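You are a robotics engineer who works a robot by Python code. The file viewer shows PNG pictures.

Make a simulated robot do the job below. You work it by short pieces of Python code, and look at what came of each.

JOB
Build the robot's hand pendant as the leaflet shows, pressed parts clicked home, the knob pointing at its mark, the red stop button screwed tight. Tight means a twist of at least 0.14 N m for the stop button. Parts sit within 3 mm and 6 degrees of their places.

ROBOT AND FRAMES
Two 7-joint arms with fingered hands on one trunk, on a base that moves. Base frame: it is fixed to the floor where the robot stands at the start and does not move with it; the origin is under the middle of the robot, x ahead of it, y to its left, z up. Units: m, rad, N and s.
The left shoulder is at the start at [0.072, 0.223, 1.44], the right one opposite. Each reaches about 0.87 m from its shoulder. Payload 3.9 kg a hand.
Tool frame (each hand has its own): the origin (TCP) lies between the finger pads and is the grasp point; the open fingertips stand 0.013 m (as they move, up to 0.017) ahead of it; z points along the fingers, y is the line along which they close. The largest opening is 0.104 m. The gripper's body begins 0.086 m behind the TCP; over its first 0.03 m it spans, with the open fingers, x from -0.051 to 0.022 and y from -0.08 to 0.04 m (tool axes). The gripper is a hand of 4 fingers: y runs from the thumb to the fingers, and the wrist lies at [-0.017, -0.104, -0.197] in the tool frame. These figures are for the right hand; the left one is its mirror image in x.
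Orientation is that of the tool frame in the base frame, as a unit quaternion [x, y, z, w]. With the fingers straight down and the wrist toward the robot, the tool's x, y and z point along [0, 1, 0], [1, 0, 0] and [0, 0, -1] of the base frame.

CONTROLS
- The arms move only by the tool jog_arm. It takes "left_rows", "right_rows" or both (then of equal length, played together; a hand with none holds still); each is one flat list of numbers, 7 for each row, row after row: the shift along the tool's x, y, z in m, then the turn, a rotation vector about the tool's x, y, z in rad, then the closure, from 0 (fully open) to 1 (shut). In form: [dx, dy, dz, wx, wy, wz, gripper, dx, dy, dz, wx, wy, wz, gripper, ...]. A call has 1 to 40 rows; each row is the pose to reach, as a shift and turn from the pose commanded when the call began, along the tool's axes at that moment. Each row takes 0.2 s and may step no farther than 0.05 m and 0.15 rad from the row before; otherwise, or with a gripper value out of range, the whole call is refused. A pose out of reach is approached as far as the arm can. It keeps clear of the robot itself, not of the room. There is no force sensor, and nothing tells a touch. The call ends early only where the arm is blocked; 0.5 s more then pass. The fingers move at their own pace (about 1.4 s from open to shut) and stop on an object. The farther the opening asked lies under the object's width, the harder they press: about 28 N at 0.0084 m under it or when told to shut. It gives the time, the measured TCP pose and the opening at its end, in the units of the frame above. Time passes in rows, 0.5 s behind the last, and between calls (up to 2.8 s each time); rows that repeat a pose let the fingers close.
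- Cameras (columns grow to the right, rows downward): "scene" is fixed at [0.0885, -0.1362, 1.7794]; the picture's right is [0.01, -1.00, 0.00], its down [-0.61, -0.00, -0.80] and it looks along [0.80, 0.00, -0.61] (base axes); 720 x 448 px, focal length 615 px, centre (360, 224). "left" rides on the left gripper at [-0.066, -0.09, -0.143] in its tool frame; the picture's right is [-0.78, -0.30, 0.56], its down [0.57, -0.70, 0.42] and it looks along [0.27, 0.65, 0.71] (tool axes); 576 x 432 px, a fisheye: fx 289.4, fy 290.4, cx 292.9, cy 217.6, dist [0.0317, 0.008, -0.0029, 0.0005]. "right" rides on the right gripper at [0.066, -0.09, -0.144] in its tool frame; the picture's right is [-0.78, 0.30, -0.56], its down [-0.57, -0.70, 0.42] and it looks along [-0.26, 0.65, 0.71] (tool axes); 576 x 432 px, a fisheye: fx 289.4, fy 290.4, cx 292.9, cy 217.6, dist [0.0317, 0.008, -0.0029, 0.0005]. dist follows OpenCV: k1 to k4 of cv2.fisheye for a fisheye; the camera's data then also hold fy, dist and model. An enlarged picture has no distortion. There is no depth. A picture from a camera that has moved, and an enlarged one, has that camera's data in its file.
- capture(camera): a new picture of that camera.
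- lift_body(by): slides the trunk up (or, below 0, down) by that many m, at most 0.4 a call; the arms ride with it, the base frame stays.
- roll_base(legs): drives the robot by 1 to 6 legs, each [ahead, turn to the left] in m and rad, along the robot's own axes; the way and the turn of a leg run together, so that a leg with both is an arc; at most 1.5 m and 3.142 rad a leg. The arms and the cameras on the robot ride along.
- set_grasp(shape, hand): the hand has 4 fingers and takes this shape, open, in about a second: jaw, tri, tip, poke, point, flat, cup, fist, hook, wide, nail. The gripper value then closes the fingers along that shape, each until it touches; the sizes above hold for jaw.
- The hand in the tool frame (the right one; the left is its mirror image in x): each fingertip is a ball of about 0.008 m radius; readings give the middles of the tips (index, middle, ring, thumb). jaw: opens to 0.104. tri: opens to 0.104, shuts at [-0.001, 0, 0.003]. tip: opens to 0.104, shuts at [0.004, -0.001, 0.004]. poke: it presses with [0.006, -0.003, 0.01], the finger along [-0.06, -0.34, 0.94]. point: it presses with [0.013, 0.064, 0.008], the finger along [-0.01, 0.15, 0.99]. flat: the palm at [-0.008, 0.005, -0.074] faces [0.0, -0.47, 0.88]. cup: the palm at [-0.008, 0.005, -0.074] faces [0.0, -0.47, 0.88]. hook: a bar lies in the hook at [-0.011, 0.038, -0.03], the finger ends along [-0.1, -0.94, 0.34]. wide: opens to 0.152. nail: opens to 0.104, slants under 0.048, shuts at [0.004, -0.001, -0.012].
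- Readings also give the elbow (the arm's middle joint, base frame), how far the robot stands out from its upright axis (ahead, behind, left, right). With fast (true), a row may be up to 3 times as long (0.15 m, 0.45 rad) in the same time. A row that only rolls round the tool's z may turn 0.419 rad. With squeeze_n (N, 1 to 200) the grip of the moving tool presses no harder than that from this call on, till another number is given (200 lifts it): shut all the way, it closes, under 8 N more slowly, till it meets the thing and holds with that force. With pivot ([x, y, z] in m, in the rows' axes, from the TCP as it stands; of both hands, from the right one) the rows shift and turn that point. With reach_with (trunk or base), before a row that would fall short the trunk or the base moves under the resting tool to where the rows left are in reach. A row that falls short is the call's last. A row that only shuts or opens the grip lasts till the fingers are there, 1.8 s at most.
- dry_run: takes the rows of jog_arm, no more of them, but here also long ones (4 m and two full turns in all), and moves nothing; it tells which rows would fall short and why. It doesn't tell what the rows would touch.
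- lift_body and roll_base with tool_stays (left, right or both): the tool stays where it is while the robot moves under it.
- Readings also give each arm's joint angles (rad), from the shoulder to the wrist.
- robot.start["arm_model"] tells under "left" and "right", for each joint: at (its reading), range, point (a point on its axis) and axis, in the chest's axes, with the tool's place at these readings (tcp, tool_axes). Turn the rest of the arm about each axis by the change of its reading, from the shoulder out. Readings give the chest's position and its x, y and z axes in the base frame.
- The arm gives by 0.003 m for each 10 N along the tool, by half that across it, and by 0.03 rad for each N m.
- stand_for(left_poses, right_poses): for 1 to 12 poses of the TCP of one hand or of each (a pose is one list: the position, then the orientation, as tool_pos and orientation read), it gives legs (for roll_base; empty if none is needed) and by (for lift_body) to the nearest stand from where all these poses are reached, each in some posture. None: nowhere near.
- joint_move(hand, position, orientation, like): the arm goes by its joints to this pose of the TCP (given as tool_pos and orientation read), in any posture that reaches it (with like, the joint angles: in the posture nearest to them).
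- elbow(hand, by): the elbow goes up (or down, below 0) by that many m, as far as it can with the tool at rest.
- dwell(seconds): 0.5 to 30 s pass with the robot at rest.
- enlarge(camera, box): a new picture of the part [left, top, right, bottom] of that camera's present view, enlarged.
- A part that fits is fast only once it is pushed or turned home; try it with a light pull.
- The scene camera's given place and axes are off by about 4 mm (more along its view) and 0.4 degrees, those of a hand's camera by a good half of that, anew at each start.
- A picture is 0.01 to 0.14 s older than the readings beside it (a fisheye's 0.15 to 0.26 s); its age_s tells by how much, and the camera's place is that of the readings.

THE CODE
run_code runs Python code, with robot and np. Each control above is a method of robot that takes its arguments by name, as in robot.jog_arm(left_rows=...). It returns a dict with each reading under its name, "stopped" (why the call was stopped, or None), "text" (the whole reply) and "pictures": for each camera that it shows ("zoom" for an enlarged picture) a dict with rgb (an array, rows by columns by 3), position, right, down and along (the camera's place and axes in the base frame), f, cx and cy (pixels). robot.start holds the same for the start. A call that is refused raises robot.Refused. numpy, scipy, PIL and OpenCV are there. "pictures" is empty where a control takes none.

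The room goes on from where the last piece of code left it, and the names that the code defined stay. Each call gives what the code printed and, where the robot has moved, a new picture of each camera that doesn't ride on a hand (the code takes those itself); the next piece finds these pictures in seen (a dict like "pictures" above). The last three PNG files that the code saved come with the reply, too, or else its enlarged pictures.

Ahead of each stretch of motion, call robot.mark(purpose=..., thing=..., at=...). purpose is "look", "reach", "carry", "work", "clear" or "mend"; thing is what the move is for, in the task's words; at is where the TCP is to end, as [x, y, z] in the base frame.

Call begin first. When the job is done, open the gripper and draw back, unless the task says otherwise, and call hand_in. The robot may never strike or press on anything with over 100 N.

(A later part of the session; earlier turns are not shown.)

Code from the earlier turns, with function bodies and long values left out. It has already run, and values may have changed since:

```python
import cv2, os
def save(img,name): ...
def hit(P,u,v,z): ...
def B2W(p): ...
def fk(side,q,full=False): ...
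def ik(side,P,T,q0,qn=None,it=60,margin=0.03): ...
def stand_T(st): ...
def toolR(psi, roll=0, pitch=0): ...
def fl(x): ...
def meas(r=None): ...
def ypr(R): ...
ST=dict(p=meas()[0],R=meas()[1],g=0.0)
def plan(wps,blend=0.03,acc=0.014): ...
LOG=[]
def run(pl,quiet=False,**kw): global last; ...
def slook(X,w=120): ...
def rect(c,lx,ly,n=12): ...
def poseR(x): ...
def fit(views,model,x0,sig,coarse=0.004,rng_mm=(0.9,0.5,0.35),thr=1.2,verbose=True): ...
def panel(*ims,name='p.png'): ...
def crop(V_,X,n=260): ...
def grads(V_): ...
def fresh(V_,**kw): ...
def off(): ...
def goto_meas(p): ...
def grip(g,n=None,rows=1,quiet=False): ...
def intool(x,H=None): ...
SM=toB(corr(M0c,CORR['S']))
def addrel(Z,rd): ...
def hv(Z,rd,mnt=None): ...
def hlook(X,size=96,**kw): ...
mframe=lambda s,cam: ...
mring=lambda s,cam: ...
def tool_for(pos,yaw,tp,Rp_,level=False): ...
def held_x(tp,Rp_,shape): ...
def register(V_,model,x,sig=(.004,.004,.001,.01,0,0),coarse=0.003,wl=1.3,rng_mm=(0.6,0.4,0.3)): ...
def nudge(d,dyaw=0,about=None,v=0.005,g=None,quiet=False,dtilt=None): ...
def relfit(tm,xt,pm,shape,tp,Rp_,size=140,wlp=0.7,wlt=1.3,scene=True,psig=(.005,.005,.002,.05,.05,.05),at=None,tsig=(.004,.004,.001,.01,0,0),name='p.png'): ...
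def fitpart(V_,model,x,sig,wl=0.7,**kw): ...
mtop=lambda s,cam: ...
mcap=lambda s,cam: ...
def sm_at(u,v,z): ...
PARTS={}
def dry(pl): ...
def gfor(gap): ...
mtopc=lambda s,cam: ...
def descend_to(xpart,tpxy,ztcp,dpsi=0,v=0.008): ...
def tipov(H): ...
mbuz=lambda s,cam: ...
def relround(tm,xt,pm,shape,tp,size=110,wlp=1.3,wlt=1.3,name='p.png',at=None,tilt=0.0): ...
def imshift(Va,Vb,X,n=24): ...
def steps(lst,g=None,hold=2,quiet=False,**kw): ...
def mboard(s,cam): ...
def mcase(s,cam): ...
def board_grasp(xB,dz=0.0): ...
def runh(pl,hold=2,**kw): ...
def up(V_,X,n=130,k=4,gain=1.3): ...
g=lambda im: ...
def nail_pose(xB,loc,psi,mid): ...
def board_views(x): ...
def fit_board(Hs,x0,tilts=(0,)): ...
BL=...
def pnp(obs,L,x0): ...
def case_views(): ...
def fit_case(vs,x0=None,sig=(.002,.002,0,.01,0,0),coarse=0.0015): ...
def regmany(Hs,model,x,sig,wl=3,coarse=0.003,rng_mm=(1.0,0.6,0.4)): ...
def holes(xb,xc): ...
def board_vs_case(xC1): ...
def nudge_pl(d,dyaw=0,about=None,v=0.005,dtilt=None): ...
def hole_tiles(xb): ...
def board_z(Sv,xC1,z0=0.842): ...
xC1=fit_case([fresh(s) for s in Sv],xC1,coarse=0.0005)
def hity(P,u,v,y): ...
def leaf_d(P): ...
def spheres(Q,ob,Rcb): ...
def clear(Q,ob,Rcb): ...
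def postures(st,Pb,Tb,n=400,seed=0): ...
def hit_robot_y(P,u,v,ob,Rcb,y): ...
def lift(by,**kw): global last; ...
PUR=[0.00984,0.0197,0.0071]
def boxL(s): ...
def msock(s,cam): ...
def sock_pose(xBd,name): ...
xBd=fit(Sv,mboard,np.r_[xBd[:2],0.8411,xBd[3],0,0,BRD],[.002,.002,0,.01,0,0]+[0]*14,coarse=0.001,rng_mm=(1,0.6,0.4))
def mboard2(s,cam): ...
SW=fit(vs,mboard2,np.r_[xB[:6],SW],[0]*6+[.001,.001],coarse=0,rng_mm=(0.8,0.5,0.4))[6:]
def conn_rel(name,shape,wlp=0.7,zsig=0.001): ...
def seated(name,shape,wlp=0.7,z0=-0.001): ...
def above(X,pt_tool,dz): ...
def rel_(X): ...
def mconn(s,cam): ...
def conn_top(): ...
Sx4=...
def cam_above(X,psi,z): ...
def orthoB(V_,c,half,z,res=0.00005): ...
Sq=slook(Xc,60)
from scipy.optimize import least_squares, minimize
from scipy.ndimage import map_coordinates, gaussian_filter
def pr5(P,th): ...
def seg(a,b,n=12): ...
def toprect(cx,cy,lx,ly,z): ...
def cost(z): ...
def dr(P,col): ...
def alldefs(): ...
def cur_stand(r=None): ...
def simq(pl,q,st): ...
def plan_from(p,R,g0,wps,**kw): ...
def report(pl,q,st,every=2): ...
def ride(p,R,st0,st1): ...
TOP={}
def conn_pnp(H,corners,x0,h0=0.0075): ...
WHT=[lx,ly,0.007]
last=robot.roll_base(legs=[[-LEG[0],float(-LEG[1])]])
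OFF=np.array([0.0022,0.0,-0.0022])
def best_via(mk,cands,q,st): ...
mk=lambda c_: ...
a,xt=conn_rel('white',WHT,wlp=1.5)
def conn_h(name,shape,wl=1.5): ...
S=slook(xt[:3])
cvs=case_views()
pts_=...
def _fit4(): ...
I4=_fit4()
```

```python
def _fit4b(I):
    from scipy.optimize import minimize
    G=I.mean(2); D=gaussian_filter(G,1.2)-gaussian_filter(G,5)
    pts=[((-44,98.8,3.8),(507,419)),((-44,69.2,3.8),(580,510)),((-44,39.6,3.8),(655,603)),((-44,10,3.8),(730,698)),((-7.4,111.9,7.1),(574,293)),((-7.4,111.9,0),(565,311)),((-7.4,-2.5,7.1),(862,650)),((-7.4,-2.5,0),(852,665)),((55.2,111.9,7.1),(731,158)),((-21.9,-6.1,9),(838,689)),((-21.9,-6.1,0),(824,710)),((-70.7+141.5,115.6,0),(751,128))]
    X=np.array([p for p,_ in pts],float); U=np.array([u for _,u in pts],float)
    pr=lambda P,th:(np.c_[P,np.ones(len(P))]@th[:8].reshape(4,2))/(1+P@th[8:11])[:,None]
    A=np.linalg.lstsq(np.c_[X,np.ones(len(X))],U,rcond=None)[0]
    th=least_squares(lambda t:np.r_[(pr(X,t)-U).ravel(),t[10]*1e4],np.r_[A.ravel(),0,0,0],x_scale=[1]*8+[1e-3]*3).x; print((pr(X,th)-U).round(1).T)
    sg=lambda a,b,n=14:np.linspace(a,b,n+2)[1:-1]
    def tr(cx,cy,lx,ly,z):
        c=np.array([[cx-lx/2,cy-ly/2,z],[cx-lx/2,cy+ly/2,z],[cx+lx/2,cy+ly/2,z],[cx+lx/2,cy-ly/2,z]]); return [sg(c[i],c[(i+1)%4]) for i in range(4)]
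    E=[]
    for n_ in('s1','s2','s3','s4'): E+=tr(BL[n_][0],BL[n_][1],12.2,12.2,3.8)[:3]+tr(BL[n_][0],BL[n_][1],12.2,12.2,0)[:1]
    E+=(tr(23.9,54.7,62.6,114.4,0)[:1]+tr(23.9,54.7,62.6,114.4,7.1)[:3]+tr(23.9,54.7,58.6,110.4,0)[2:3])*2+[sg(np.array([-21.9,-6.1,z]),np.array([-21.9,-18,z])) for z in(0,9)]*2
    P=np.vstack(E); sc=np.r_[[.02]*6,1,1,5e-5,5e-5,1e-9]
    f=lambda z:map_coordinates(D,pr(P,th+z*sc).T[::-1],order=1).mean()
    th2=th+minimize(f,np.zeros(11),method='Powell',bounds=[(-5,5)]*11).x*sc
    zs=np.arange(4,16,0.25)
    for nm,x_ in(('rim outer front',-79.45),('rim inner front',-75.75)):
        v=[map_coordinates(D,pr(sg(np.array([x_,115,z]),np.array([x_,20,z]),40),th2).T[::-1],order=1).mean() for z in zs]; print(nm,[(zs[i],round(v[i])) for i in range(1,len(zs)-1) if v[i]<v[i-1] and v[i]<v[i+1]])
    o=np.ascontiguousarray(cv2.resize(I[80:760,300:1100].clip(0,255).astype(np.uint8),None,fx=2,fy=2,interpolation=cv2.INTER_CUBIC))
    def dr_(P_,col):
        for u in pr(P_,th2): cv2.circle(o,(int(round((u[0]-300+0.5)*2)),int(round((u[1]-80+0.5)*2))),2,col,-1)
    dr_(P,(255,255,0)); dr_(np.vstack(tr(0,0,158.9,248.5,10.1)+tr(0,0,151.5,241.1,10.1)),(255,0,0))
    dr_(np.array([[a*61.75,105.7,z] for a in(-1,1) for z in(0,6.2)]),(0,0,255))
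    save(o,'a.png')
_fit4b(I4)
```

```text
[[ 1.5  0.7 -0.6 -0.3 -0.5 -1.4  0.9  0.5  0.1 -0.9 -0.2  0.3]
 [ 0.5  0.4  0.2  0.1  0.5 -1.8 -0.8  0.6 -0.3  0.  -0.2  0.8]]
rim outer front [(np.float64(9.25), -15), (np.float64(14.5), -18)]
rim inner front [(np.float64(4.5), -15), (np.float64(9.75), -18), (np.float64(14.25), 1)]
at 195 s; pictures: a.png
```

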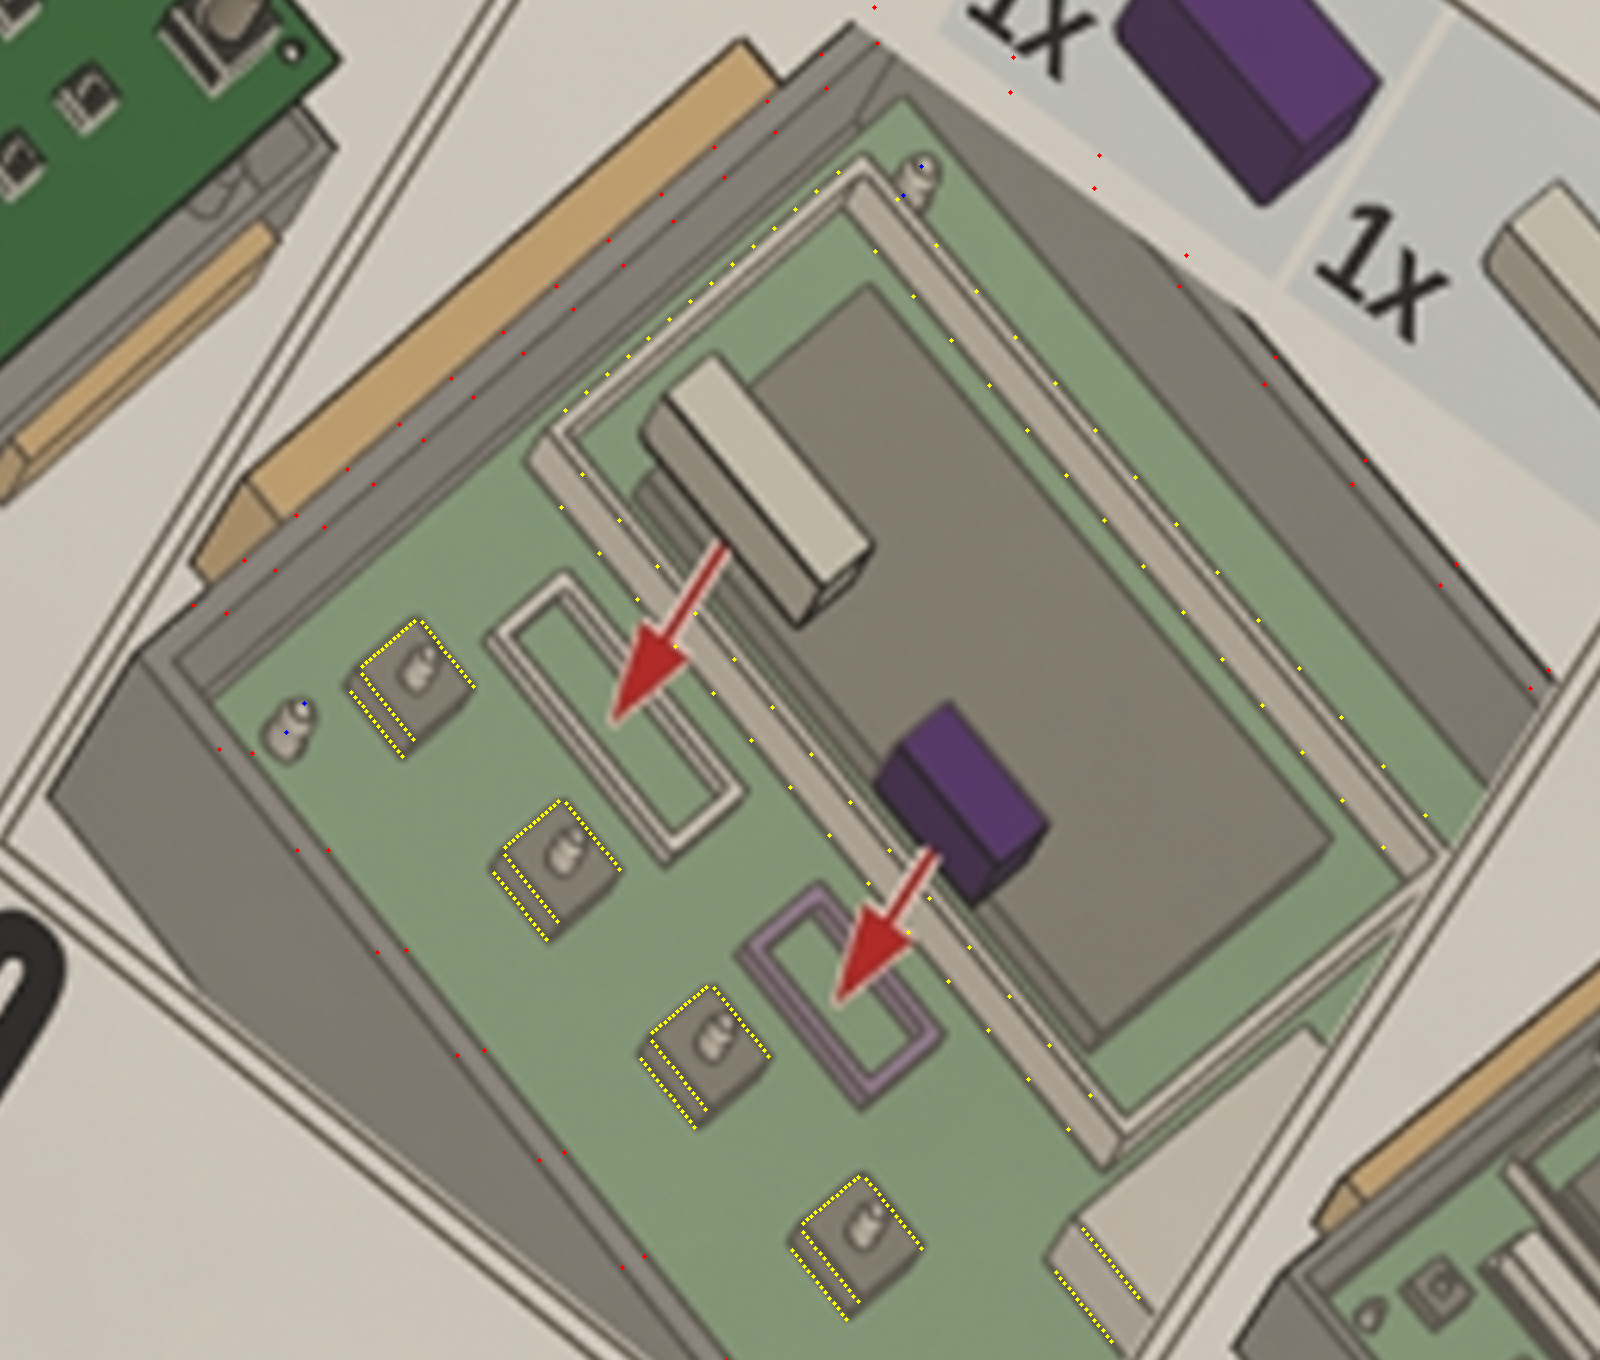

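```python
xd=PARTS['disp']
c_=crop(SM,xd[:3]+[0,0,0.004],330); save(g(cv2.resize(c_['rgb'],None,fx=4,fy=4,interpolation=cv2.INTER_CUBIC)),'a.png')
save(g(cv2.resize(TOP['disp']['rgb'][170:400,50:520],None,fx=3,fy=3,interpolation=cv2.INTER_CUBIC)),'b.png')
for st,r in LOG:
    if 60<r['time_s']<100: 
        p,R=meas(r); print(r['time_s'],r['left_shape'],'cmd',(st['p']*1000).round(1),ypr(st['R']).round(0),'g',round(st['g'],2),'d',((p-st['p'])*1000).round(1),'gap',r['left_finger_gap'],(np.array(r['left_fingertips'])*1000).round(1).tolist())
```

```text
63.1 tri cmd [ 138.9 -585.8  858.9] [-40.   0.   0.] g 1.0 d [-1.3 -1.2 -0.4] gap 0.0001 [[-6.8, 4.9, 5.0], [10.6, 3.4, 4.1], [29.3, -7.3, -54.0], [0.2, -6.9, 2.1]]
64.7 tri cmd [ 138.9 -585.8  843. ] [-40.   0.   0.] g 1.0 d [ 0.3 -1.3  6.5] gap 0.0001 [[-7.2, 3.7, 3.4], [11.1, 1.1, 1.8], [29.6, -5.1, -64.6], [-0.1, -5.4, 2.2]]
68.0 tri cmd [ 125.2 -276.1  861.7] [-11.   3.   1.] g 0.51 d [-0.6 -1.   0.3] gap 0.0502 [[-9.4, 33.0, 4.0], [10.6, 33.7, 4.6], [30.1, -7.2, -54.1], [0.2, -34.7, 3.2]]
69.5 tri cmd [ 127.9 -275.2  838.3] [-11.   3.   1.] g 0.51 d [ 0.3 -0.8  1.4] gap 0.0508 [[-9.4, 33.0, 4.0], [10.6, 33.7, 4.6], [30.1, -7.2, -54.1], [0.2, -34.7, 3.2]]
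70.1 tri cmd [ 127.9 -275.2  836.8] [-11.   3.   1.] g 0.51 d [ 0.3 -0.9  2.8] gap 0.0516 [[-9.4, 33.0, 4.0], [10.6, 33.7, 4.6], [30.1, -7.2, -54.1], [0.2, -34.7, 3.2]]
71.0 tri cmd [ 127.9 -275.2  836.8] [-11.   3.   1.] g 1.0 d [ 2.  -1.7  3.3] gap 0.0407 [[-8.7, 26.2, 4.0], [10.6, 22.8, 4.8], [30.1, -7.2, -54.1], [0.5, -34.6, 3.2]]
73.3 tri cmd [ 127.9 -275.2  853.8] [-11.   3.   1.] g 1.0 d [0.1 0.  1. ] gap 0.0 [[-6.7, 4.5, 4.3], [11.0, 7.6, 4.5], [30.1, -7.2, -54.1], [0.0, -10.6, 3.8]]
75.0 tri cmd [ 127.9 -271.2  873.8] [-1.  3.  0.] g 1.0 d [ 1.1 -1.3  0.3] gap 0.0 [[-6.7, 4.5, 4.3], [10.7, 1.0, 2.8], [29.4, -4.3, -63.4], [-0.8, -4.5, 2.9]]
78.5 nail cmd [ 127.9 -271.2  873.8] [-1.  3.  0.] g 0.5 d [ 1.2 -1.3  0.3] gap 0.052 [[-10.4, 31.9, -9.5], [11.7, -4.1, -47.4], [30.0, -7.1, -54.8], [0.3, -34.1, -9.7]]
80.8 nail cmd [ 124.3 -260.9  829.1] [ 9.  3. -1.] g 0.5 d [0.7 0.1 0.1] gap 0.052 [[-10.2, 32.8, -9.0], [11.3, -3.1, -45.7], [30.0, -7.1, -54.8], [-0.2, -33.0, -11.0]]
81.7 nail cmd [ 124.3 -260.9  825.1] [ 9.  3. -1.] g 0.5 d [3.  0.8 2.1] gap 0.0516 [[-10.4, 32.1, -9.3], [11.3, -3.1, -45.7], [30.0, -7.1, -54.8], [-0.2, -33.0, -11.0]]
82.2 nail cmd [ 124.8 -260.9  826.1] [ 9.  3. -1.] g 0.5 d [2.3 0.7 1.3] gap 0.0517 [[-10.3, 33.4, -9.0], [11.3, -3.1, -45.7], [30.0, -7.1, -54.8], [-0.2, -33.0, -11.0]]
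83.9 nail cmd [ 124.8 -260.9  826.1] [ 9.  3. -1.] g 1.0 d [2.1 0.8 1.1] gap 0.0393 [[-9.4, 26.0, -11.9], [11.2, -3.0, -54.4], [30.0, -7.2, -61.3], [-0.4, -27.6, -13.4]]
85.5 nail cmd [ 124.8 -260.9  837.1] [ 9.  3. -1.] g 1.0 d [-0.  -1.  -0.5] gap 0.0371 [[-10.0, 25.5, -11.1], [11.1, -2.0, -56.9], [29.7, -3.8, -62.6], [-0.4, -27.6, -13.4]]
86.5 nail cmd [ 124.8 -260.9  829.6] [ 9.  3. -1.] g 1.0 d [ 1.8 -0.4  0.3] gap 0.0373 [[-10.2, 25.8, -12.1], [11.1, -2.0, -56.9], [29.7, -3.8, -62.6], [-0.4, -27.6, -13.4]]
87.9 nail cmd [ 124.8 -260.9  829.6] [ 9.  3. -1.] g 0.5 d [1.5 0.3 1.1] gap 0.052 [[-10.3, 31.8, -8.9], [11.1, -3.0, -46.4], [30.0, -6.7, -54.9], [-0.4, -34.9, -10.6]]
91.3 nail cmd [ 169.9 -345.   885.4] [-63.   1.   2.] g 0.5 d [ 0.5  0.9 -0. ] gap 0.052 [[-10.3, 31.8, -8.9], [10.2, -2.5, -45.6], [29.9, -6.9, -54.1], [-0.6, -34.5, -9.5]]
94.2 tri cmd [ 169.9 -345.   871.4] [-63.   1.   2.] g 0.71 d [ 0.4 -0.4 -0.5] gap 0.0283 [[-9.2, 22.6, 4.3], [10.2, 21.9, 4.2], [30.2, -8.0, -54.2], [0.0, -21.7, 1.3]]
95.5 tri cmd [ 169.  -346.2  846.2] [-64.   1.   2.] g 0.71 d [-0.9 -0.9  0.1] gap 0.0292 [[-9.4, 23.3, 4.7], [10.2, 21.9, 4.2], [30.2, -8.0, -54.2], [-0.2, -23.4, 2.6]]
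97.2 tri cmd [ 169.  -346.2  846.2] [-64.   1.   2.] g 1.0 d [-0.8 -0.6 -0.1] gap 0.006 [[-7.3, 5.8, 3.4], [11.5, 8.7, 4.3], [29.5, -7.0, -57.1], [0.6, -11.5, 1.7]]
99.3 tri cmd [ 169.  -346.2  867.2] [-64.   1.   2.] g 1.0 d [ 0.8  0.4 -0.5] gap 0.0039 [[-6.5, 5.2, 2.5], [10.7, 10.2, 4.1], [29.7, -4.2, -65.9], [-0.7, -11.0, 2.0]]
at 195 s; pictures: a.png, b.png
```

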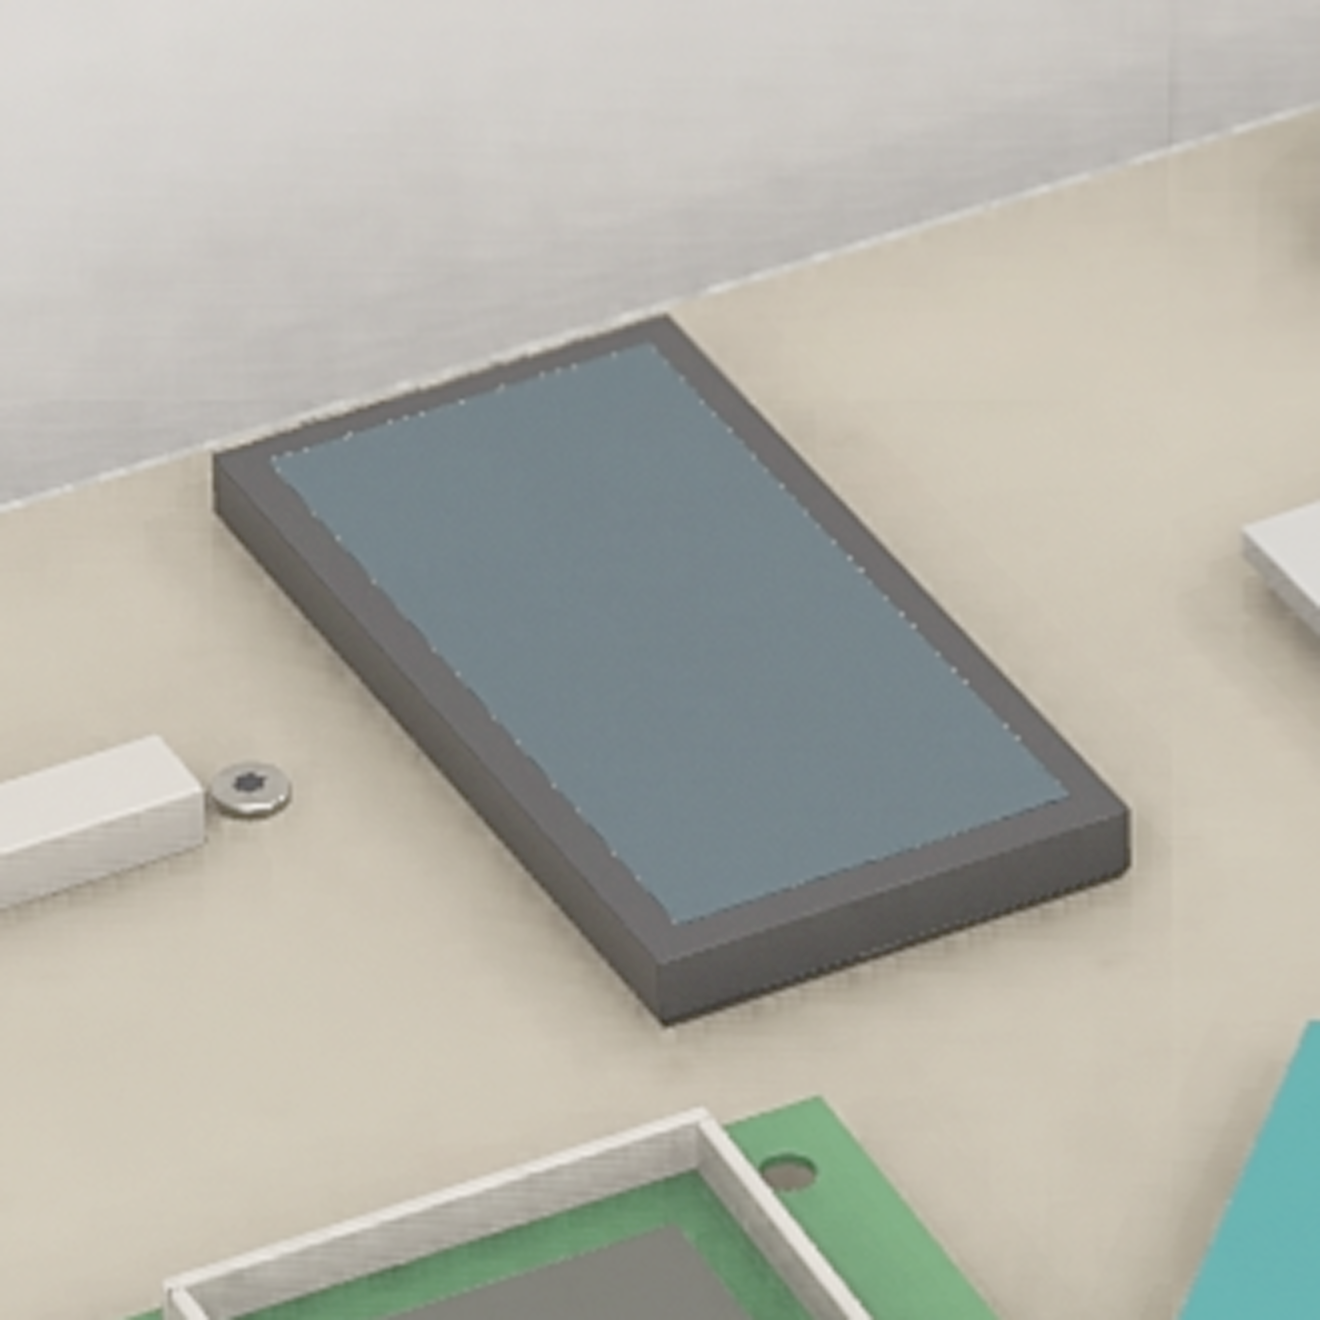

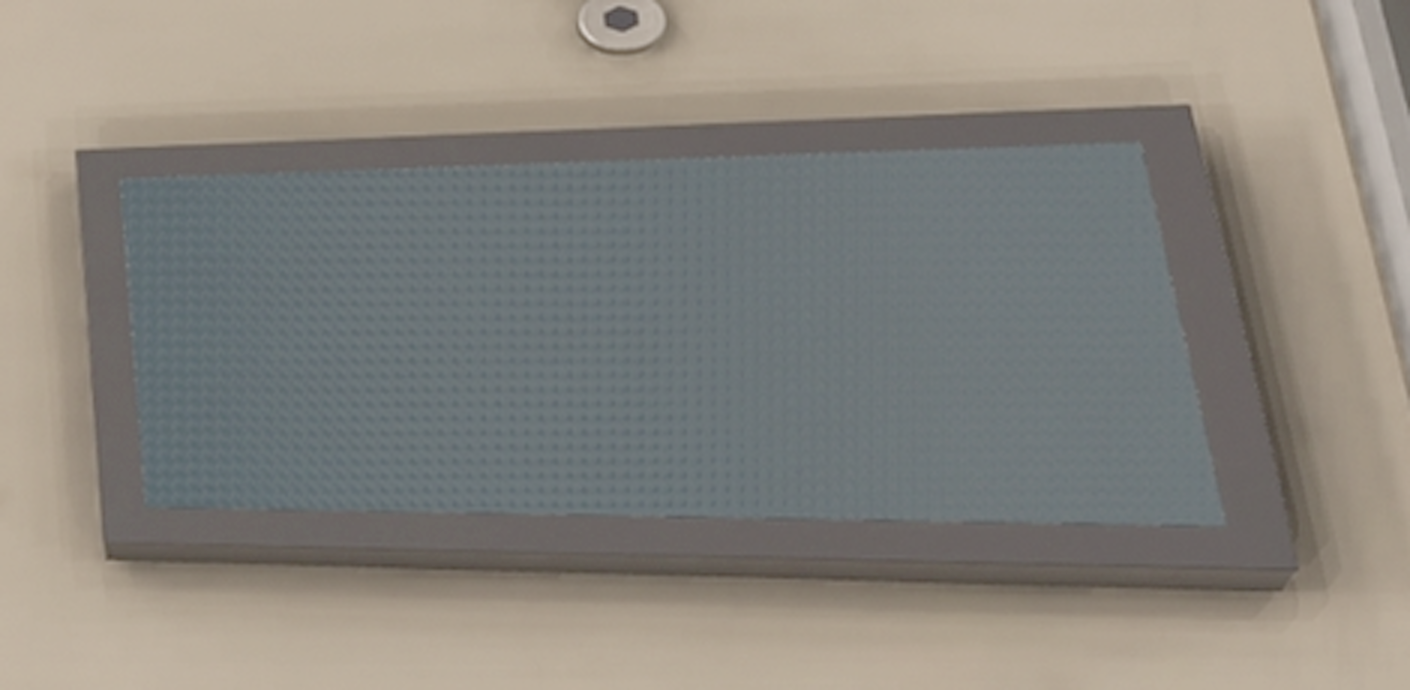

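```python
def px(c_,u,v,z,k_): return hit(c_,(u+0.5)/k_-0.5,(v+0.5)/k_-0.5,z)*1000
c_=crop(SM,xd[:3]+[0,0,0.004],330)
print('screw',px(c_,251,785,0.8237,4),px(c_,211,790,0.8237,4),px(c_,291,786,0.8237,4)); print('rail end',px(c_,204,840,0.8225,4),px(c_,204,795,0.8285,4),px(c_,157,738,0.8285,4))
print('disp top corners',[px(c_,u,v,0.8325,4).round(1) for u,v in((215,455),(662,962),(1129,811),(667,316))])
mdisp=lambda s,cam:rect([0,0,0],s[0],s[1],16)+rect([0,0,0],s[2],s[3],16)
cD=crop(SM,xd[:3],330)
xD=fitpart(cD,mdisp,np.r_[0.2212,-0.0556,0.8325,0.007,0,0,0.0573,0.1096,0.0475,0.0995],[.002,.002,0,.02,0,0,.002,.002,.003,.003],wl=2.5,coarse=0.002,rng_mm=(1.5,0.8,0.5))
xD2=fitpart(TOP['disp'],mdisp,xD,[.005,.005,0,.02,0,0,.002,.002,.003,.003],wl=2.5,coarse=0.008,rng_mm=(1.5,0.8,0.5))
panel(cD,TOP['disp'])
q1=np.array(last['left_joint angles']); st0=cur_stand()
pd_=np.array([0.2235,-0.057,0.8345])
pl=plan([(ST['p']+[0,0,0.045],ST['R'],0.8,0.03),((0.17,-0.25,0.90),toolR(5),0.3,0.045),(pd_+[0,-0.005,0.04],toolR(0),0.3,0.04),(pd_,toolR(0),0.3,0.02)])
Q=report(pl,q1,st0,3)
```

```text
screw [173.7444 -48.9452 823.7   ] [169.51   -47.6684 823.7   ] [177.4978 -51.2266 823.7   ]
rail end [165.5168 -54.1357 822.5   ] [165.7957 -54.166  828.5   ] [165.8471 -42.1446 828.5   ]
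disp top corners [array([192.4,  -1.6, 832.5]), array([ 193.4, -110.1,  832.5]), array([ 249.9, -110.2,  832.5]), array([249.2,  -1.5, 832.5])]
fit [221.41 -55.26 832.5 ] deg [0.41 0.   0.  ] shape [ 57.22 109.53  47.97  99.44] ['128/128 0.19mm']
fit [224.93 -55.91 832.5 ] deg [0.37 0.   0.  ] shape [ 57.14 109.01  47.7   99.56] ['103/128 0.08mm']
0 [ 0.119 -0.444  0.858] 10.0 [-0.14  0.84 -1.38  1.87 -0.66 -1.24  2.05] leaf 0.151 wall 0.134 err 0.0000 dq 0.06 [-0.04 -0.15  1.23]
3 [ 0.137 -0.376  0.894] 8.0 [-0.17  1.12 -1.32  2.04 -0.64 -1.13  2.08] leaf 0.148 wall 0.082 err 0.0000 dq 0.14 [-0.03 -0.1   1.29]
6 [ 0.17  -0.25   0.899] 5.0 [-0.2   1.46 -1.22  1.96 -0.75 -0.75  2.35] leaf 0.120 wall 0.048 err 0.0000 dq 0.13 [-0.01 -0.06  1.38]
9 [ 0.202 -0.138  0.885] 2.0 [-0.23  1.53 -1.09  1.62 -1.19 -0.41  2.86] leaf 0.132 wall 0.044 err 0.0000 dq 0.22 [-0.01 -0.06  1.4 ]
12 [ 0.223 -0.061  0.863] 0.0 [ 0.28  1.51 -1.63  1.29 -1.69 -0.42  2.97] leaf 0.173 wall 0.027 err 0.1686 dq 0.28 [ 0.05 -0.07  1.4 ]
14 [ 0.224 -0.057  0.834] -0.0 [ 0.43  1.39 -1.89  1.16 -1.62 -0.5   2.97] leaf 0.169 wall 0.024 err 0.1830 dq 0.09 [ 0.08 -0.09  1.37]
rows 15 min leaf 0.113 wall 0.024 margin 0.03 maxerr 0.1830 maxdq 0.38 end [ 0.43  1.39 -1.89  1.16 -1.62 -0.5   2.97]
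at 195 s; pictures: p.png
```

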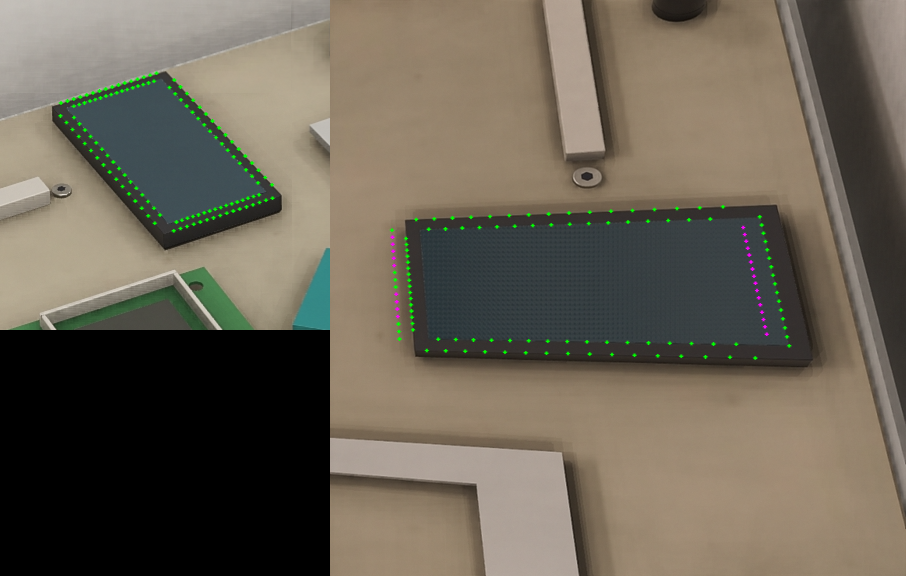

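```python
Q,c=postures(st0,pd_,toolR(0)); o_,R_=stand_T(st0); print(len(Q))
i_=np.argsort(Q[:,2]+10*(Q[:,5]>0))
for i in i_[::max(1,len(Q)//28)]: print(Q[i].round(2),c[i].round(3),(o_+R_@fk('left',Q[i],True)[2][3]).round(3))
mk=lambda c_:plan([(ST['p']+[0,0,0.04],ST['R'],0.8,0.03),(c_[:3],toolR(c_[3]),0.3,0.045),(pd_+[0,-0.005,0.04],toolR(0),0.3,0.04),(pd_,toolR(0),0.3,0.02)])
_=best_via(mk,[(0.22,-0.25,0.90,5),(0.25,-0.2,0.90,0),(0.17,-0.25,0.90,-20),(0.2,-0.2,0.90,-30),(0.1,-0.2,0.90,0),(0.25,-0.25,0.92,-20)],q1,st0)
```

```text
297
[ 0.74  1.24 -2.49  1.14 -1.31 -0.71 -2.64] 0.023 [ 0.126 -0.116  1.365]
[ 0.72  1.26 -2.45  1.14 -1.34 -0.7  -2.64] 0.023 [ 0.122 -0.114  1.366]
[ 0.48  1.36 -1.99  1.14 -1.57 -0.55 -2.67] 0.023 [ 0.082 -0.092  1.367]
[ 0.24  1.4  -1.61  1.15 -1.76 -0.44 -2.65] 0.023 [ 0.052 -0.081  1.364]
[-0.06  1.37 -1.11  1.17 -2.1  -0.29 -2.53] 0.025 [ 0.013 -0.074  1.356]
[-0.19  1.34 -0.87  1.2  -2.38 -0.2  -2.37] 0.027 [-0.006 -0.073  1.35 ]
[-0.29  1.3  -0.66  1.26 -2.78 -0.11 -2.06] 0.033 [-0.023 -0.073  1.345]
[-0.29  1.3  -0.66  1.26 -2.78 -0.11 -2.06] 0.033 [-0.023 -0.073  1.345]
[-0.57  0.94 -0.29  1.43  0.56 -0.07  0.44] 0.023 [-0.112 -0.111  1.285]
[-0.58  0.86 -0.16  1.47  0.87 -0.19  0.04] 0.02 [-0.123 -0.123  1.272]
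[-0.57  0.66  0.07  1.49  1.   -0.38 -0.32] 0.021 [-0.138 -0.157  1.241]
[-0.46  0.32  0.43  1.49  0.91 -0.68 -0.67] 0.026 [-0.131 -0.232  1.188]
[-0.39  0.22  0.56  1.48  0.86 -0.78 -0.77] 0.027 [-0.118 -0.257  1.173]
[-0.24  0.07  0.81  1.48  0.74 -0.93 -0.95] 0.031 [-0.083 -0.299  1.156]
[-0.13 -0.    0.97  1.47  0.66 -1.01 -1.05] 0.033 [-0.056 -0.32   1.15 ]
[ 0.07 -0.07  1.25  1.45  0.52 -1.13 -1.23] 0.037 [-0.006 -0.345  1.15 ]
[ 0.44 -0.03  1.75  1.39  0.25 -1.25 -1.54] 0.044 [ 0.085 -0.357  1.174]
[ 0.86  0.39  2.51  1.26 -0.32 -1.23 -2.08] 0.033 [ 0.192 -0.288  1.261]
[ 0.68  1.33 -2.19  1.51  2.16  0.65 -0.11] 0.02 [ 0.112 -0.104  1.377]
[ 0.34  1.43 -1.69  1.52  2.12  0.48 -0.29] 0.021 [ 0.064 -0.082  1.376]
[ 0.06  1.43 -1.29  1.52  2.13  0.36 -0.44] 0.023 [ 0.03  -0.074  1.37 ]
[-0.17  1.38 -0.94  1.51  2.21  0.24 -0.65] 0.025 [-0.002 -0.071  1.36 ]
[-0.35  1.28 -0.58  1.4   2.8   0.02 -1.4 ] 0.041 [-0.033 -0.073  1.344]
[-0.55  0.95 -0.34  1.32  0.03  0.04  1.  ] 0.032 [-0.109 -0.11   1.284]
[-0.55  0.94 -0.34  1.3  -0.08  0.06  1.1 ] 0.034 [-0.109 -0.111  1.283]
[-0.55  0.91 -0.29  1.24 -0.39  0.12  1.37] 0.04 [-0.111 -0.116  1.277]
[-0.55  0.86 -0.2   1.18 -0.7   0.18  1.6 ] 0.044 [-0.116 -0.124  1.268]
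[-0.54  0.73 -0.    1.13 -1.12  0.31  1.84] 0.039 [-0.125 -0.144  1.248]
[-0.53  0.65  0.11  1.12 -1.3   0.39  1.9 ] 0.037 [-0.129 -0.158  1.236]
[-0.31  0.18  0.85  1.15 -2.05  0.83  1.82] 0.039 [-0.101 -0.265  1.167]
(0.22, -0.25, 0.9, 5) rows 15 leaf 0.078 wall 0.024 maxdq 0.47 sum 8.14 margin 0.03 err 0.1830 [ 0.43  1.39 -1.89  1.16 -1.62 -0.5   2.97]
(0.25, -0.2, 0.9, 0) rows 15 leaf 0.064 wall 0.024 maxdq 0.44 sum 7.94 margin 0.03 err 0.1830 [ 0.44  1.39 -1.89  1.16 -1.62 -0.51  2.97]
(0.17, -0.25, 0.9, -20) rows 15 leaf 0.114 wall 0.024 maxdq 0.26 sum 6.87 margin 0.03 err 0.1829 [ 0.45  1.39 -1.92  1.16 -1.61 -0.51  2.97]
(0.2, -0.2, 0.9, -30) rows 16 leaf 0.104 wall 0.024 maxdq 0.53 sum 7.86 margin 0.03 err 0.1829 [ 0.49  1.38 -1.98  1.16 -1.58 -0.53  2.97]
(0.1, -0.2, 0.9, 0) rows 16 leaf 0.151 wall 0.024 maxdq 0.27 sum 7.28 margin 0.03 err 0.1830 [ 0.44  1.39 -1.9   1.16 -1.61 -0.51  2.97]
(0.25, -0.25, 0.92, -20) rows 16 leaf 0.066 wall 0.024 maxdq 0.33 sum 8.71 margin 0.03 err 0.1829 [ 0.45  1.39 -1.92  1.16 -1.6  -0.51  2.97]
at 195 s; pictures: none, as the robot has not moved
```

```python
xF=np.r_[xBd[:3]+poseR(xBd)@np.array([0.0239,0.0547,0.0071])]; print(xF)
pf_=xF+OFF+[0,0,0.012]
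def arm_at(q,p,R,st):
    o_,R_=stand_T(st); return ik('left',R_.T@(p-o_),R_.T@R,np.array(q,float),it=40)[0]
for qs in ([-0.58,0.86,-0.16,1.47,0.87,-0.19,0.04],[-0.57,0.66,0.07,1.49,1.,-0.38,-0.32],[-0.46,0.32,0.43,1.49,0.91,-0.68,-0.67],[-0.24,0.07,0.81,1.48,0.74,-0.93,-0.95]):
    qs=arm_at(qs,pd_,toolR(0),st0)
    pl=plan_from(pd_,toolR(0),1,[(pd_+[0,0,0.05],toolR(0),1,0.03),(pf_+[0,0,0.04],toolR(0),1,0.045),(pf_,toolR(0),1,0.02)])
    print(qs.round(2)); Q=report(pl,qs,st0,3)
```

```text
[ 0.1622 -0.4725  0.8482]
[-0.58  0.86 -0.16  1.47  0.87 -0.19  0.04]
0 [ 0.224 -0.057  0.847] 0.0 [-0.62  0.86 -0.12  1.52  0.85 -0.21  0.06] leaf 0.179 wall 0.020 err 0.0000 dq 0.05 [-0.13 -0.12  1.28]
3 [ 0.214 -0.121  0.887] 0.0 [-0.75  0.66  0.02  1.81  0.54 -0.41  0.17] leaf 0.137 wall 0.085 err 0.0000 dq 0.18 [-0.18 -0.16  1.27]
6 [ 0.196 -0.253  0.891] 0.0 [-0.8   0.26 -0.09  2.    0.08 -0.57  0.23] leaf 0.095 wall 0.217 err 0.0000 dq 0.15 [-0.23 -0.26  1.23]
9 [ 0.177 -0.386  0.895] 0.0 [-0.88 -0.11 -0.3   2.01 -0.37 -0.58  0.25] leaf 0.115 wall 0.342 err 0.0000 dq 0.15 [-0.24 -0.38  1.23]
12 [ 0.164 -0.472  0.887] 0.0 [-0.96 -0.37 -0.42  1.88 -0.7  -0.47  0.31] leaf 0.123 wall 0.343 err 0.0001 dq 0.06 [-0.24 -0.45  1.25]
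14 [ 0.164 -0.472  0.858] 0.0 [-0.9  -0.37 -0.36  1.76 -0.74 -0.4   0.39] leaf 0.110 wall 0.342 err 0.0002 dq 0.04 [-0.23 -0.45  1.24]
rows 15 min leaf 0.094 wall 0.020 margin 0.03 maxerr 0.0003 maxdq 0.18 end [-0.9  -0.37 -0.36  1.76 -0.74 -0.4   0.39]
[-0.57  0.66  0.07  1.49  1.   -0.38 -0.32]
0 [ 0.224 -0.057  0.847] 0.0 [-0.6   0.66  0.09  1.54  0.97 -0.41 -0.29] leaf 0.179 wall 0.021 err 0.0000 dq 0.05 [-0.15 -0.16  1.24]
3 [ 0.214 -0.121  0.887] 0.0 [-0.72  0.49  0.13  1.83  0.63 -0.54 -0.08] leaf 0.137 wall 0.084 err 0.0000 dq 0.19 [-0.19 -0.19  1.24]
6 [ 0.196 -0.253  0.891] 0.0 [-0.78  0.12 -0.02  2.02  0.16 -0.62  0.02] leaf 0.095 wall 0.216 err 0.0000 dq 0.15 [-0.23 -0.3   1.22]
9 [ 0.177 -0.386  0.895] 0.0 [-0.89 -0.25 -0.26  2.03 -0.29 -0.58  0.03] leaf 0.115 wall 0.342 err 0.0000 dq 0.15 [-0.24 -0.42  1.23]
12 [ 0.164 -0.472  0.887] 0.0 [-0.96 -0.37 -0.42  1.88 -0.7  -0.47  0.31] leaf 0.123 wall 0.343 err 0.0005 dq 0.08 [-0.24 -0.45  1.25]
14 [ 0.164 -0.472  0.858] 0.0 [-0.9  -0.37 -0.36  1.76 -0.74 -0.4   0.39] leaf 0.110 wall 0.342 err 0.0002 dq 0.04 [-0.23 -0.45  1.24]
rows 15 min leaf 0.094 wall 0.021 margin 0.03 maxerr 0.0012 maxdq 0.19 end [-0.9  -0.37 -0.36  1.76 -0.74 -0.4   0.39]
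[-0.46  0.32  0.43  1.49  0.91 -0.68 -0.67]
0 [ 0.224 -0.057  0.847] 0.0 [-0.48  0.32  0.44  1.54  0.9  -0.71 -0.64] leaf 0.179 wall 0.025 err 0.0000 dq 0.05 [-0.14 -0.23  1.19]
3 [ 0.214 -0.121  0.887] 0.0 [-0.59  0.17  0.38  1.84  0.67 -0.78 -0.46] leaf 0.137 wall 0.087 err 0.0000 dq 0.13 [-0.18 -0.27  1.19]
6 [ 0.196 -0.253  0.891] 0.0 [-0.71 -0.17  0.16  2.04  0.26 -0.75 -0.38] leaf 0.095 wall 0.218 err 0.0000 dq 0.13 [-0.21 -0.38  1.2 ]
9 [ 0.177 -0.386  0.895] 0.0 [-0.9  -0.37 -0.21  2.04 -0.22 -0.59 -0.15] leaf 0.115 wall 0.342 err 0.0009 dq 0.20 [-0.23 -0.45  1.24]
12 [ 0.164 -0.472  0.887] 0.0 [-0.96 -0.37 -0.42  1.88 -0.7  -0.47  0.31] leaf 0.123 wall 0.343 err 0.0005 dq 0.08 [-0.24 -0.45  1.25]
14 [ 0.164 -0.472  0.858] 0.0 [-0.9  -0.37 -0.36  1.76 -0.74 -0.4   0.39] leaf 0.110 wall 0.342 err 0.0002 dq 0.04 [-0.23 -0.45  1.24]
rows 15 min leaf 0.094 wall 0.025 margin 0.03 maxerr 0.0015 maxdq 0.23 end [-0.9  -0.37 -0.36  1.76 -0.74 -0.4   0.39]
[-0.24  0.07  0.81  1.48  0.74 -0.93 -0.95]
0 [ 0.224 -0.057  0.847] 0.0 [-0.25  0.06  0.81  1.53  0.73 -0.96 -0.92] leaf 0.179 wall 0.030 err 0.0000 dq 0.05 [-0.09 -0.3   1.16]
3 [ 0.214 -0.121  0.887] 0.0 [-0.34 -0.15  0.74  1.84  0.57 -1.03 -0.81] leaf 0.137 wall 0.092 err 0.0000 dq 0.12 [-0.12 -0.36  1.16]
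6 [ 0.196 -0.253  0.891] 0.0 [-0.62 -0.37  0.32  2.06  0.3  -0.84 -0.62] leaf 0.095 wall 0.220 err 0.0017 dq 0.23 [-0.18 -0.43  1.2 ]
9 [ 0.177 -0.386  0.895] 0.0 [-0.9  -0.37 -0.21  2.04 -0.22 -0.59 -0.15] leaf 0.115 wall 0.342 err 0.0009 dq 0.20 [-0.23 -0.45  1.24]
12 [ 0.164 -0.472  0.887] 0.0 [-0.96 -0.37 -0.42  1.88 -0.7  -0.47  0.31] leaf 0.123 wall 0.343 err 0.0005 dq 0.08 [-0.24 -0.45  1.25]
14 [ 0.164 -0.472  0.858] 0.0 [-0.9  -0.37 -0.36  1.76 -0.74 -0.4   0.39] leaf 0.110 wall 0.342 err 0.0002 dq 0.04 [-0.23 -0.45  1.24]
rows 15 min leaf 0.094 wall 0.030 margin 0.03 maxerr 0.0021 maxdq 0.23 end [-0.9  -0.37 -0.36  1.76 -0.74 -0.4   0.39]
at 195 s; pictures: none, as the robot has not moved
```

```python
robot.mark(purpose='clear',thing='white connector',at=fl(B2W(ST['p']+[0,0,0.06])))
p0=ST['p'].copy(); R0_=ST['R']
pl=[(p0+[0,0,-0.002],R0_,1),(p0+[0,0,-0.0035],R0_,1),(p0+[0,0,-0.0035],R0_,0.86)]
run(pl,quiet=True)
run(plan([(p0+[0,0,0.02],R0_,0.84,0.015),(p0+[0.005,0.02,0.075],toolR(8),0.7,0.04)]))
last=robot.set_grasp(shape='tri',hand='left'); ST['g']=0
q1=np.array(last['left_joint angles']); st0=cur_stand(); o_,R_=stand_T(st0)
ph=pd_+[0,-0.006,0.055]
qg=arm_at([-0.57,0.66,0.07,1.49,1.,-0.38,-0.32],ph,toolR(0),st0); print(qg.round(2))
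for t in np.linspace(0,1,9):
    q=q1+t*(qg-q1); P_,T_=fk('left',q); S_,r_=spheres(q[None],o_,R_); print((o_+R_@P_).round(3),ypr(R_@T_).round(0),np.round(clear(q,o_,R_),3).ravel(),'lowest',(S_[0,:,2]-r_).min().round(3))
cvs=case_views()
xb_=fit([fresh(v,wl=1.3) for v in cvs],mboard2,np.r_[xBd[:6],SW],[.001,.001,.003,.005,.02,.02,0,0],coarse=0.002,rng_mm=(1.2,0.8,0.5))
conn_h('white',WHT); conn_h('purple',PUR,0.7); panel(g(cvs[0]['rgb']))
```

```text
t 197.9 stop None | meas [ 127.6 -423.9  919.4] [8.2 0.  0. ] | cmd [ 124.4 -423.5  920.7] [8. 0. 0.] | gap 0.0313 | elbow [-0.029 -0.114  1.266] chest z 1.4386 
  q [-0.143, 1.021, -1.358, 2.122, -0.623, -1.274, 1.977] tips [[-8.7, 21.8, -12.3], [11.0, -4.0, -44.9], [29.8, -7.1, -54.1], [-0.6, -23.6, -14.0]]
[-0.69  0.66  0.16  1.7   0.89 -0.49 -0.18]
[ 0.127 -0.425  0.919] [ 8. -0.  0.] [0.17  0.099] lowest 0.919
[ 0.148 -0.403  0.894] [5. 5. 7.] [0.137 0.104] lowest 0.89
[ 0.166 -0.377  0.876] [ 3.  6. 13.] [0.107 0.109] lowest 0.868
[ 0.184 -0.347  0.863] [-0.  5. 17.] [0.082 0.114] lowest 0.853
[ 0.2   -0.31   0.857] [-3.  1. 19.] [0.061 0.118] lowest 0.846
[ 0.215 -0.265  0.855] [-5. -2. 18.] [0.05  0.123] lowest 0.845
[ 0.226 -0.21   0.859] [-5. -4. 14.] [0.052 0.127] lowest 0.852
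[ 0.23  -0.142  0.87 ] [-3. -3.  7.] [0.103 0.09 ] lowest 0.867
[ 0.224 -0.063  0.89 ] [0. 0. 0.] [0.182 0.027] lowest 0.89
fit [ 138.4  -526.7   842.52] deg [ 0.08 -0.12  0.09] shape [12.16  3.83] ['375/664 0.16mm', '326/664 0.17mm']
fit [ 139.14 -525.64  841.1 ] deg [0.09 0.   0.  ] shape [12.16  3.83] ['395/664 0.19mm']
fit [ 116.32 -447.83  850.83] deg [0.18 0.   0.  ] shape [ 9.9 31.8  7. ] ['39/40 0.10mm']
white top over board 9.73
fit [ 139.17 -525.6   841.1 ] deg [0.12 0.   0.  ] shape [12.16  3.83] ['474/664 0.19mm']
fit [ 116.21 -492.7   850.91] deg [0.01 0.   0.  ] shape [ 9.84 19.7   7.1 ] ['38/40 0.14mm']
purple top over board 9.81
at 199 s; pictures: scene, p.png
```

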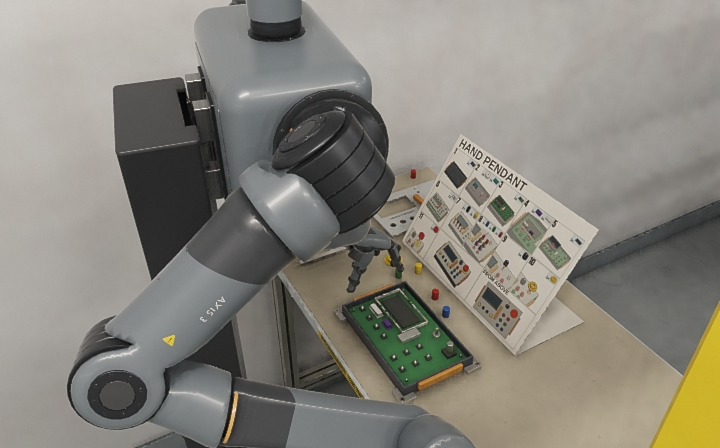

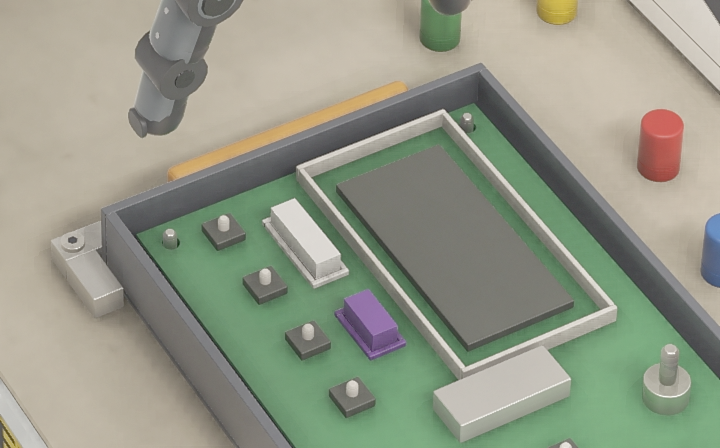

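```python
TIPS0=np.array([[-0.012,0.059,0.003],[0.011,0.06,0.004],[0,-0.06,0.001]])
def jline(q1,qg,st,n=9,tips=TIPS0):
    o_,R_=stand_T(st)
    for t in np.linspace(0,1,n):
        q=q1+t*(qg-q1); P_,T_=fk('left',q); W_=o_+(P_+tips@T_.T)@R_.T; print((o_+R_@P_).round(3),ypr(R_@T_).round(0),np.round(clear(q,o_,R_),3).ravel(),'tips low %.3f leaf %.3f'%(W_[:,2].min()-0.008,leaf_d(W_).min()-0.008))
ph=pd_+[-0.005,-0.02,0.125]
qg=arm_at([-0.57,0.66,0.07,1.49,1.,-0.38,-0.32],ph,toolR(0),st0); print(qg.round(2)); jline(q1,qg,st0)
def board_case(hs,ss):
    out=[]
    for vs_,co in((hs,0.004),(ss,0.0015)):
        xc_=fit([fresh(v,wl=3) for v in vs_],mcase,xC1,[.003,.003,0,.005,0,0]+[0]*7,coarse=co,rng_mm=(1.0,0.7,0.5))
        x0=np.r_[xBd[:3]+xc_[:3]-xC1[:3],xc_[3],0,0,SW]
        xb=fit([fresh(v,wl=1.3) for v in vs_],mboard2,x0,[.002,.002,0,.005,0,0,0,0],coarse=0.002,rng_mm=(1.0,0.7,0.5))
        d=xb[:3]-vs_[0]['position']; out.append((xb[:3]-xc_[:3],d/d[2]))
    (a,da),(b,db)=out; t=-((a-b)@(da-db))/((da-db)@(da-db)); print('board rel. case',((a+t*da)*1000).round(2),((b+t*db)*1000).round(2),da.round(2),db.round(2))
Hs=[hlook(X_,130) for X_ in((0.09,-0.44,0.845),(0.11,-0.53,0.845),(0.19,-0.55,0.845),(0.11,-0.62,0.845))]
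board_case(Hs,cvs); panel(*[g(h['rgb']) for h in Hs[:3]])
```

```text
[-0.83  0.67  0.27  1.96  0.83 -0.61 -0.06]
[ 0.127 -0.425  0.919] [ 8. -0.  0.] [0.17  0.099] tips low 0.907 leaf 0.141
[ 0.147 -0.408  0.904] [7. 3. 6.] [0.142 0.103] tips low 0.886 leaf 0.113
[ 0.165 -0.386  0.894] [ 5.  4. 12.] [0.117 0.107] tips low 0.870 leaf 0.091
[ 0.182 -0.358  0.89 ] [ 3.  3. 16.] [0.097 0.112] tips low 0.862 leaf 0.073
[ 0.198 -0.322  0.89 ] [ 1. -0. 18.] [0.082 0.116] tips low 0.860 leaf 0.058
[ 0.211 -0.276  0.896] [-1. -3. 16.] [0.074 0.12 ] tips low 0.867 leaf 0.048
[ 0.221 -0.22   0.908] [-2. -4. 13.] [0.077 0.125] tips low 0.882 leaf 0.051
[ 0.224 -0.154  0.929] [-1. -4.  7.] [0.119 0.103] tips low 0.909 leaf 0.097
[ 0.219 -0.077  0.96 ] [0. 0. 0.] [0.191 0.04 ] tips low 0.948 leaf 0.175
fit [ 139.43 -528.08  851.18] deg [-0.22  0.    0.  ] shape [158.94 248.52   3.7   61.75 105.7   -3.92   1.59] ['40/232 0.13mm', '10/232 0.22mm', '24/232 0.19mm', '26/232 0.18mm']
fit [ 140.2  -526.91  841.1 ] deg [0.05 0.   0.  ] shape [12.16  3.83] ['168/664 0.15mm', '219/664 0.21mm', '78/664 0.21mm', '167/664 0.27mm']
fit [ 138.57 -526.09  851.18] deg [0.1 0.  0. ] shape [158.94 248.52   3.7   61.75 105.7   -3.92   1.59] ['123/232 0.13mm', '121/232 0.10mm']
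fit [ 139.17 -525.6   841.1 ] deg [0.12 0.   0.  ] shape [12.16  3.83] ['385/664 0.19mm', '339/664 0.20mm']
board rel. case [  1.1    1.09 -10.87] [  1.02   1.1  -10.87] [-0.41  0.1   1.  ] [-0.53 -0.77  1.  ]
at 199 s; pictures: p.png
```

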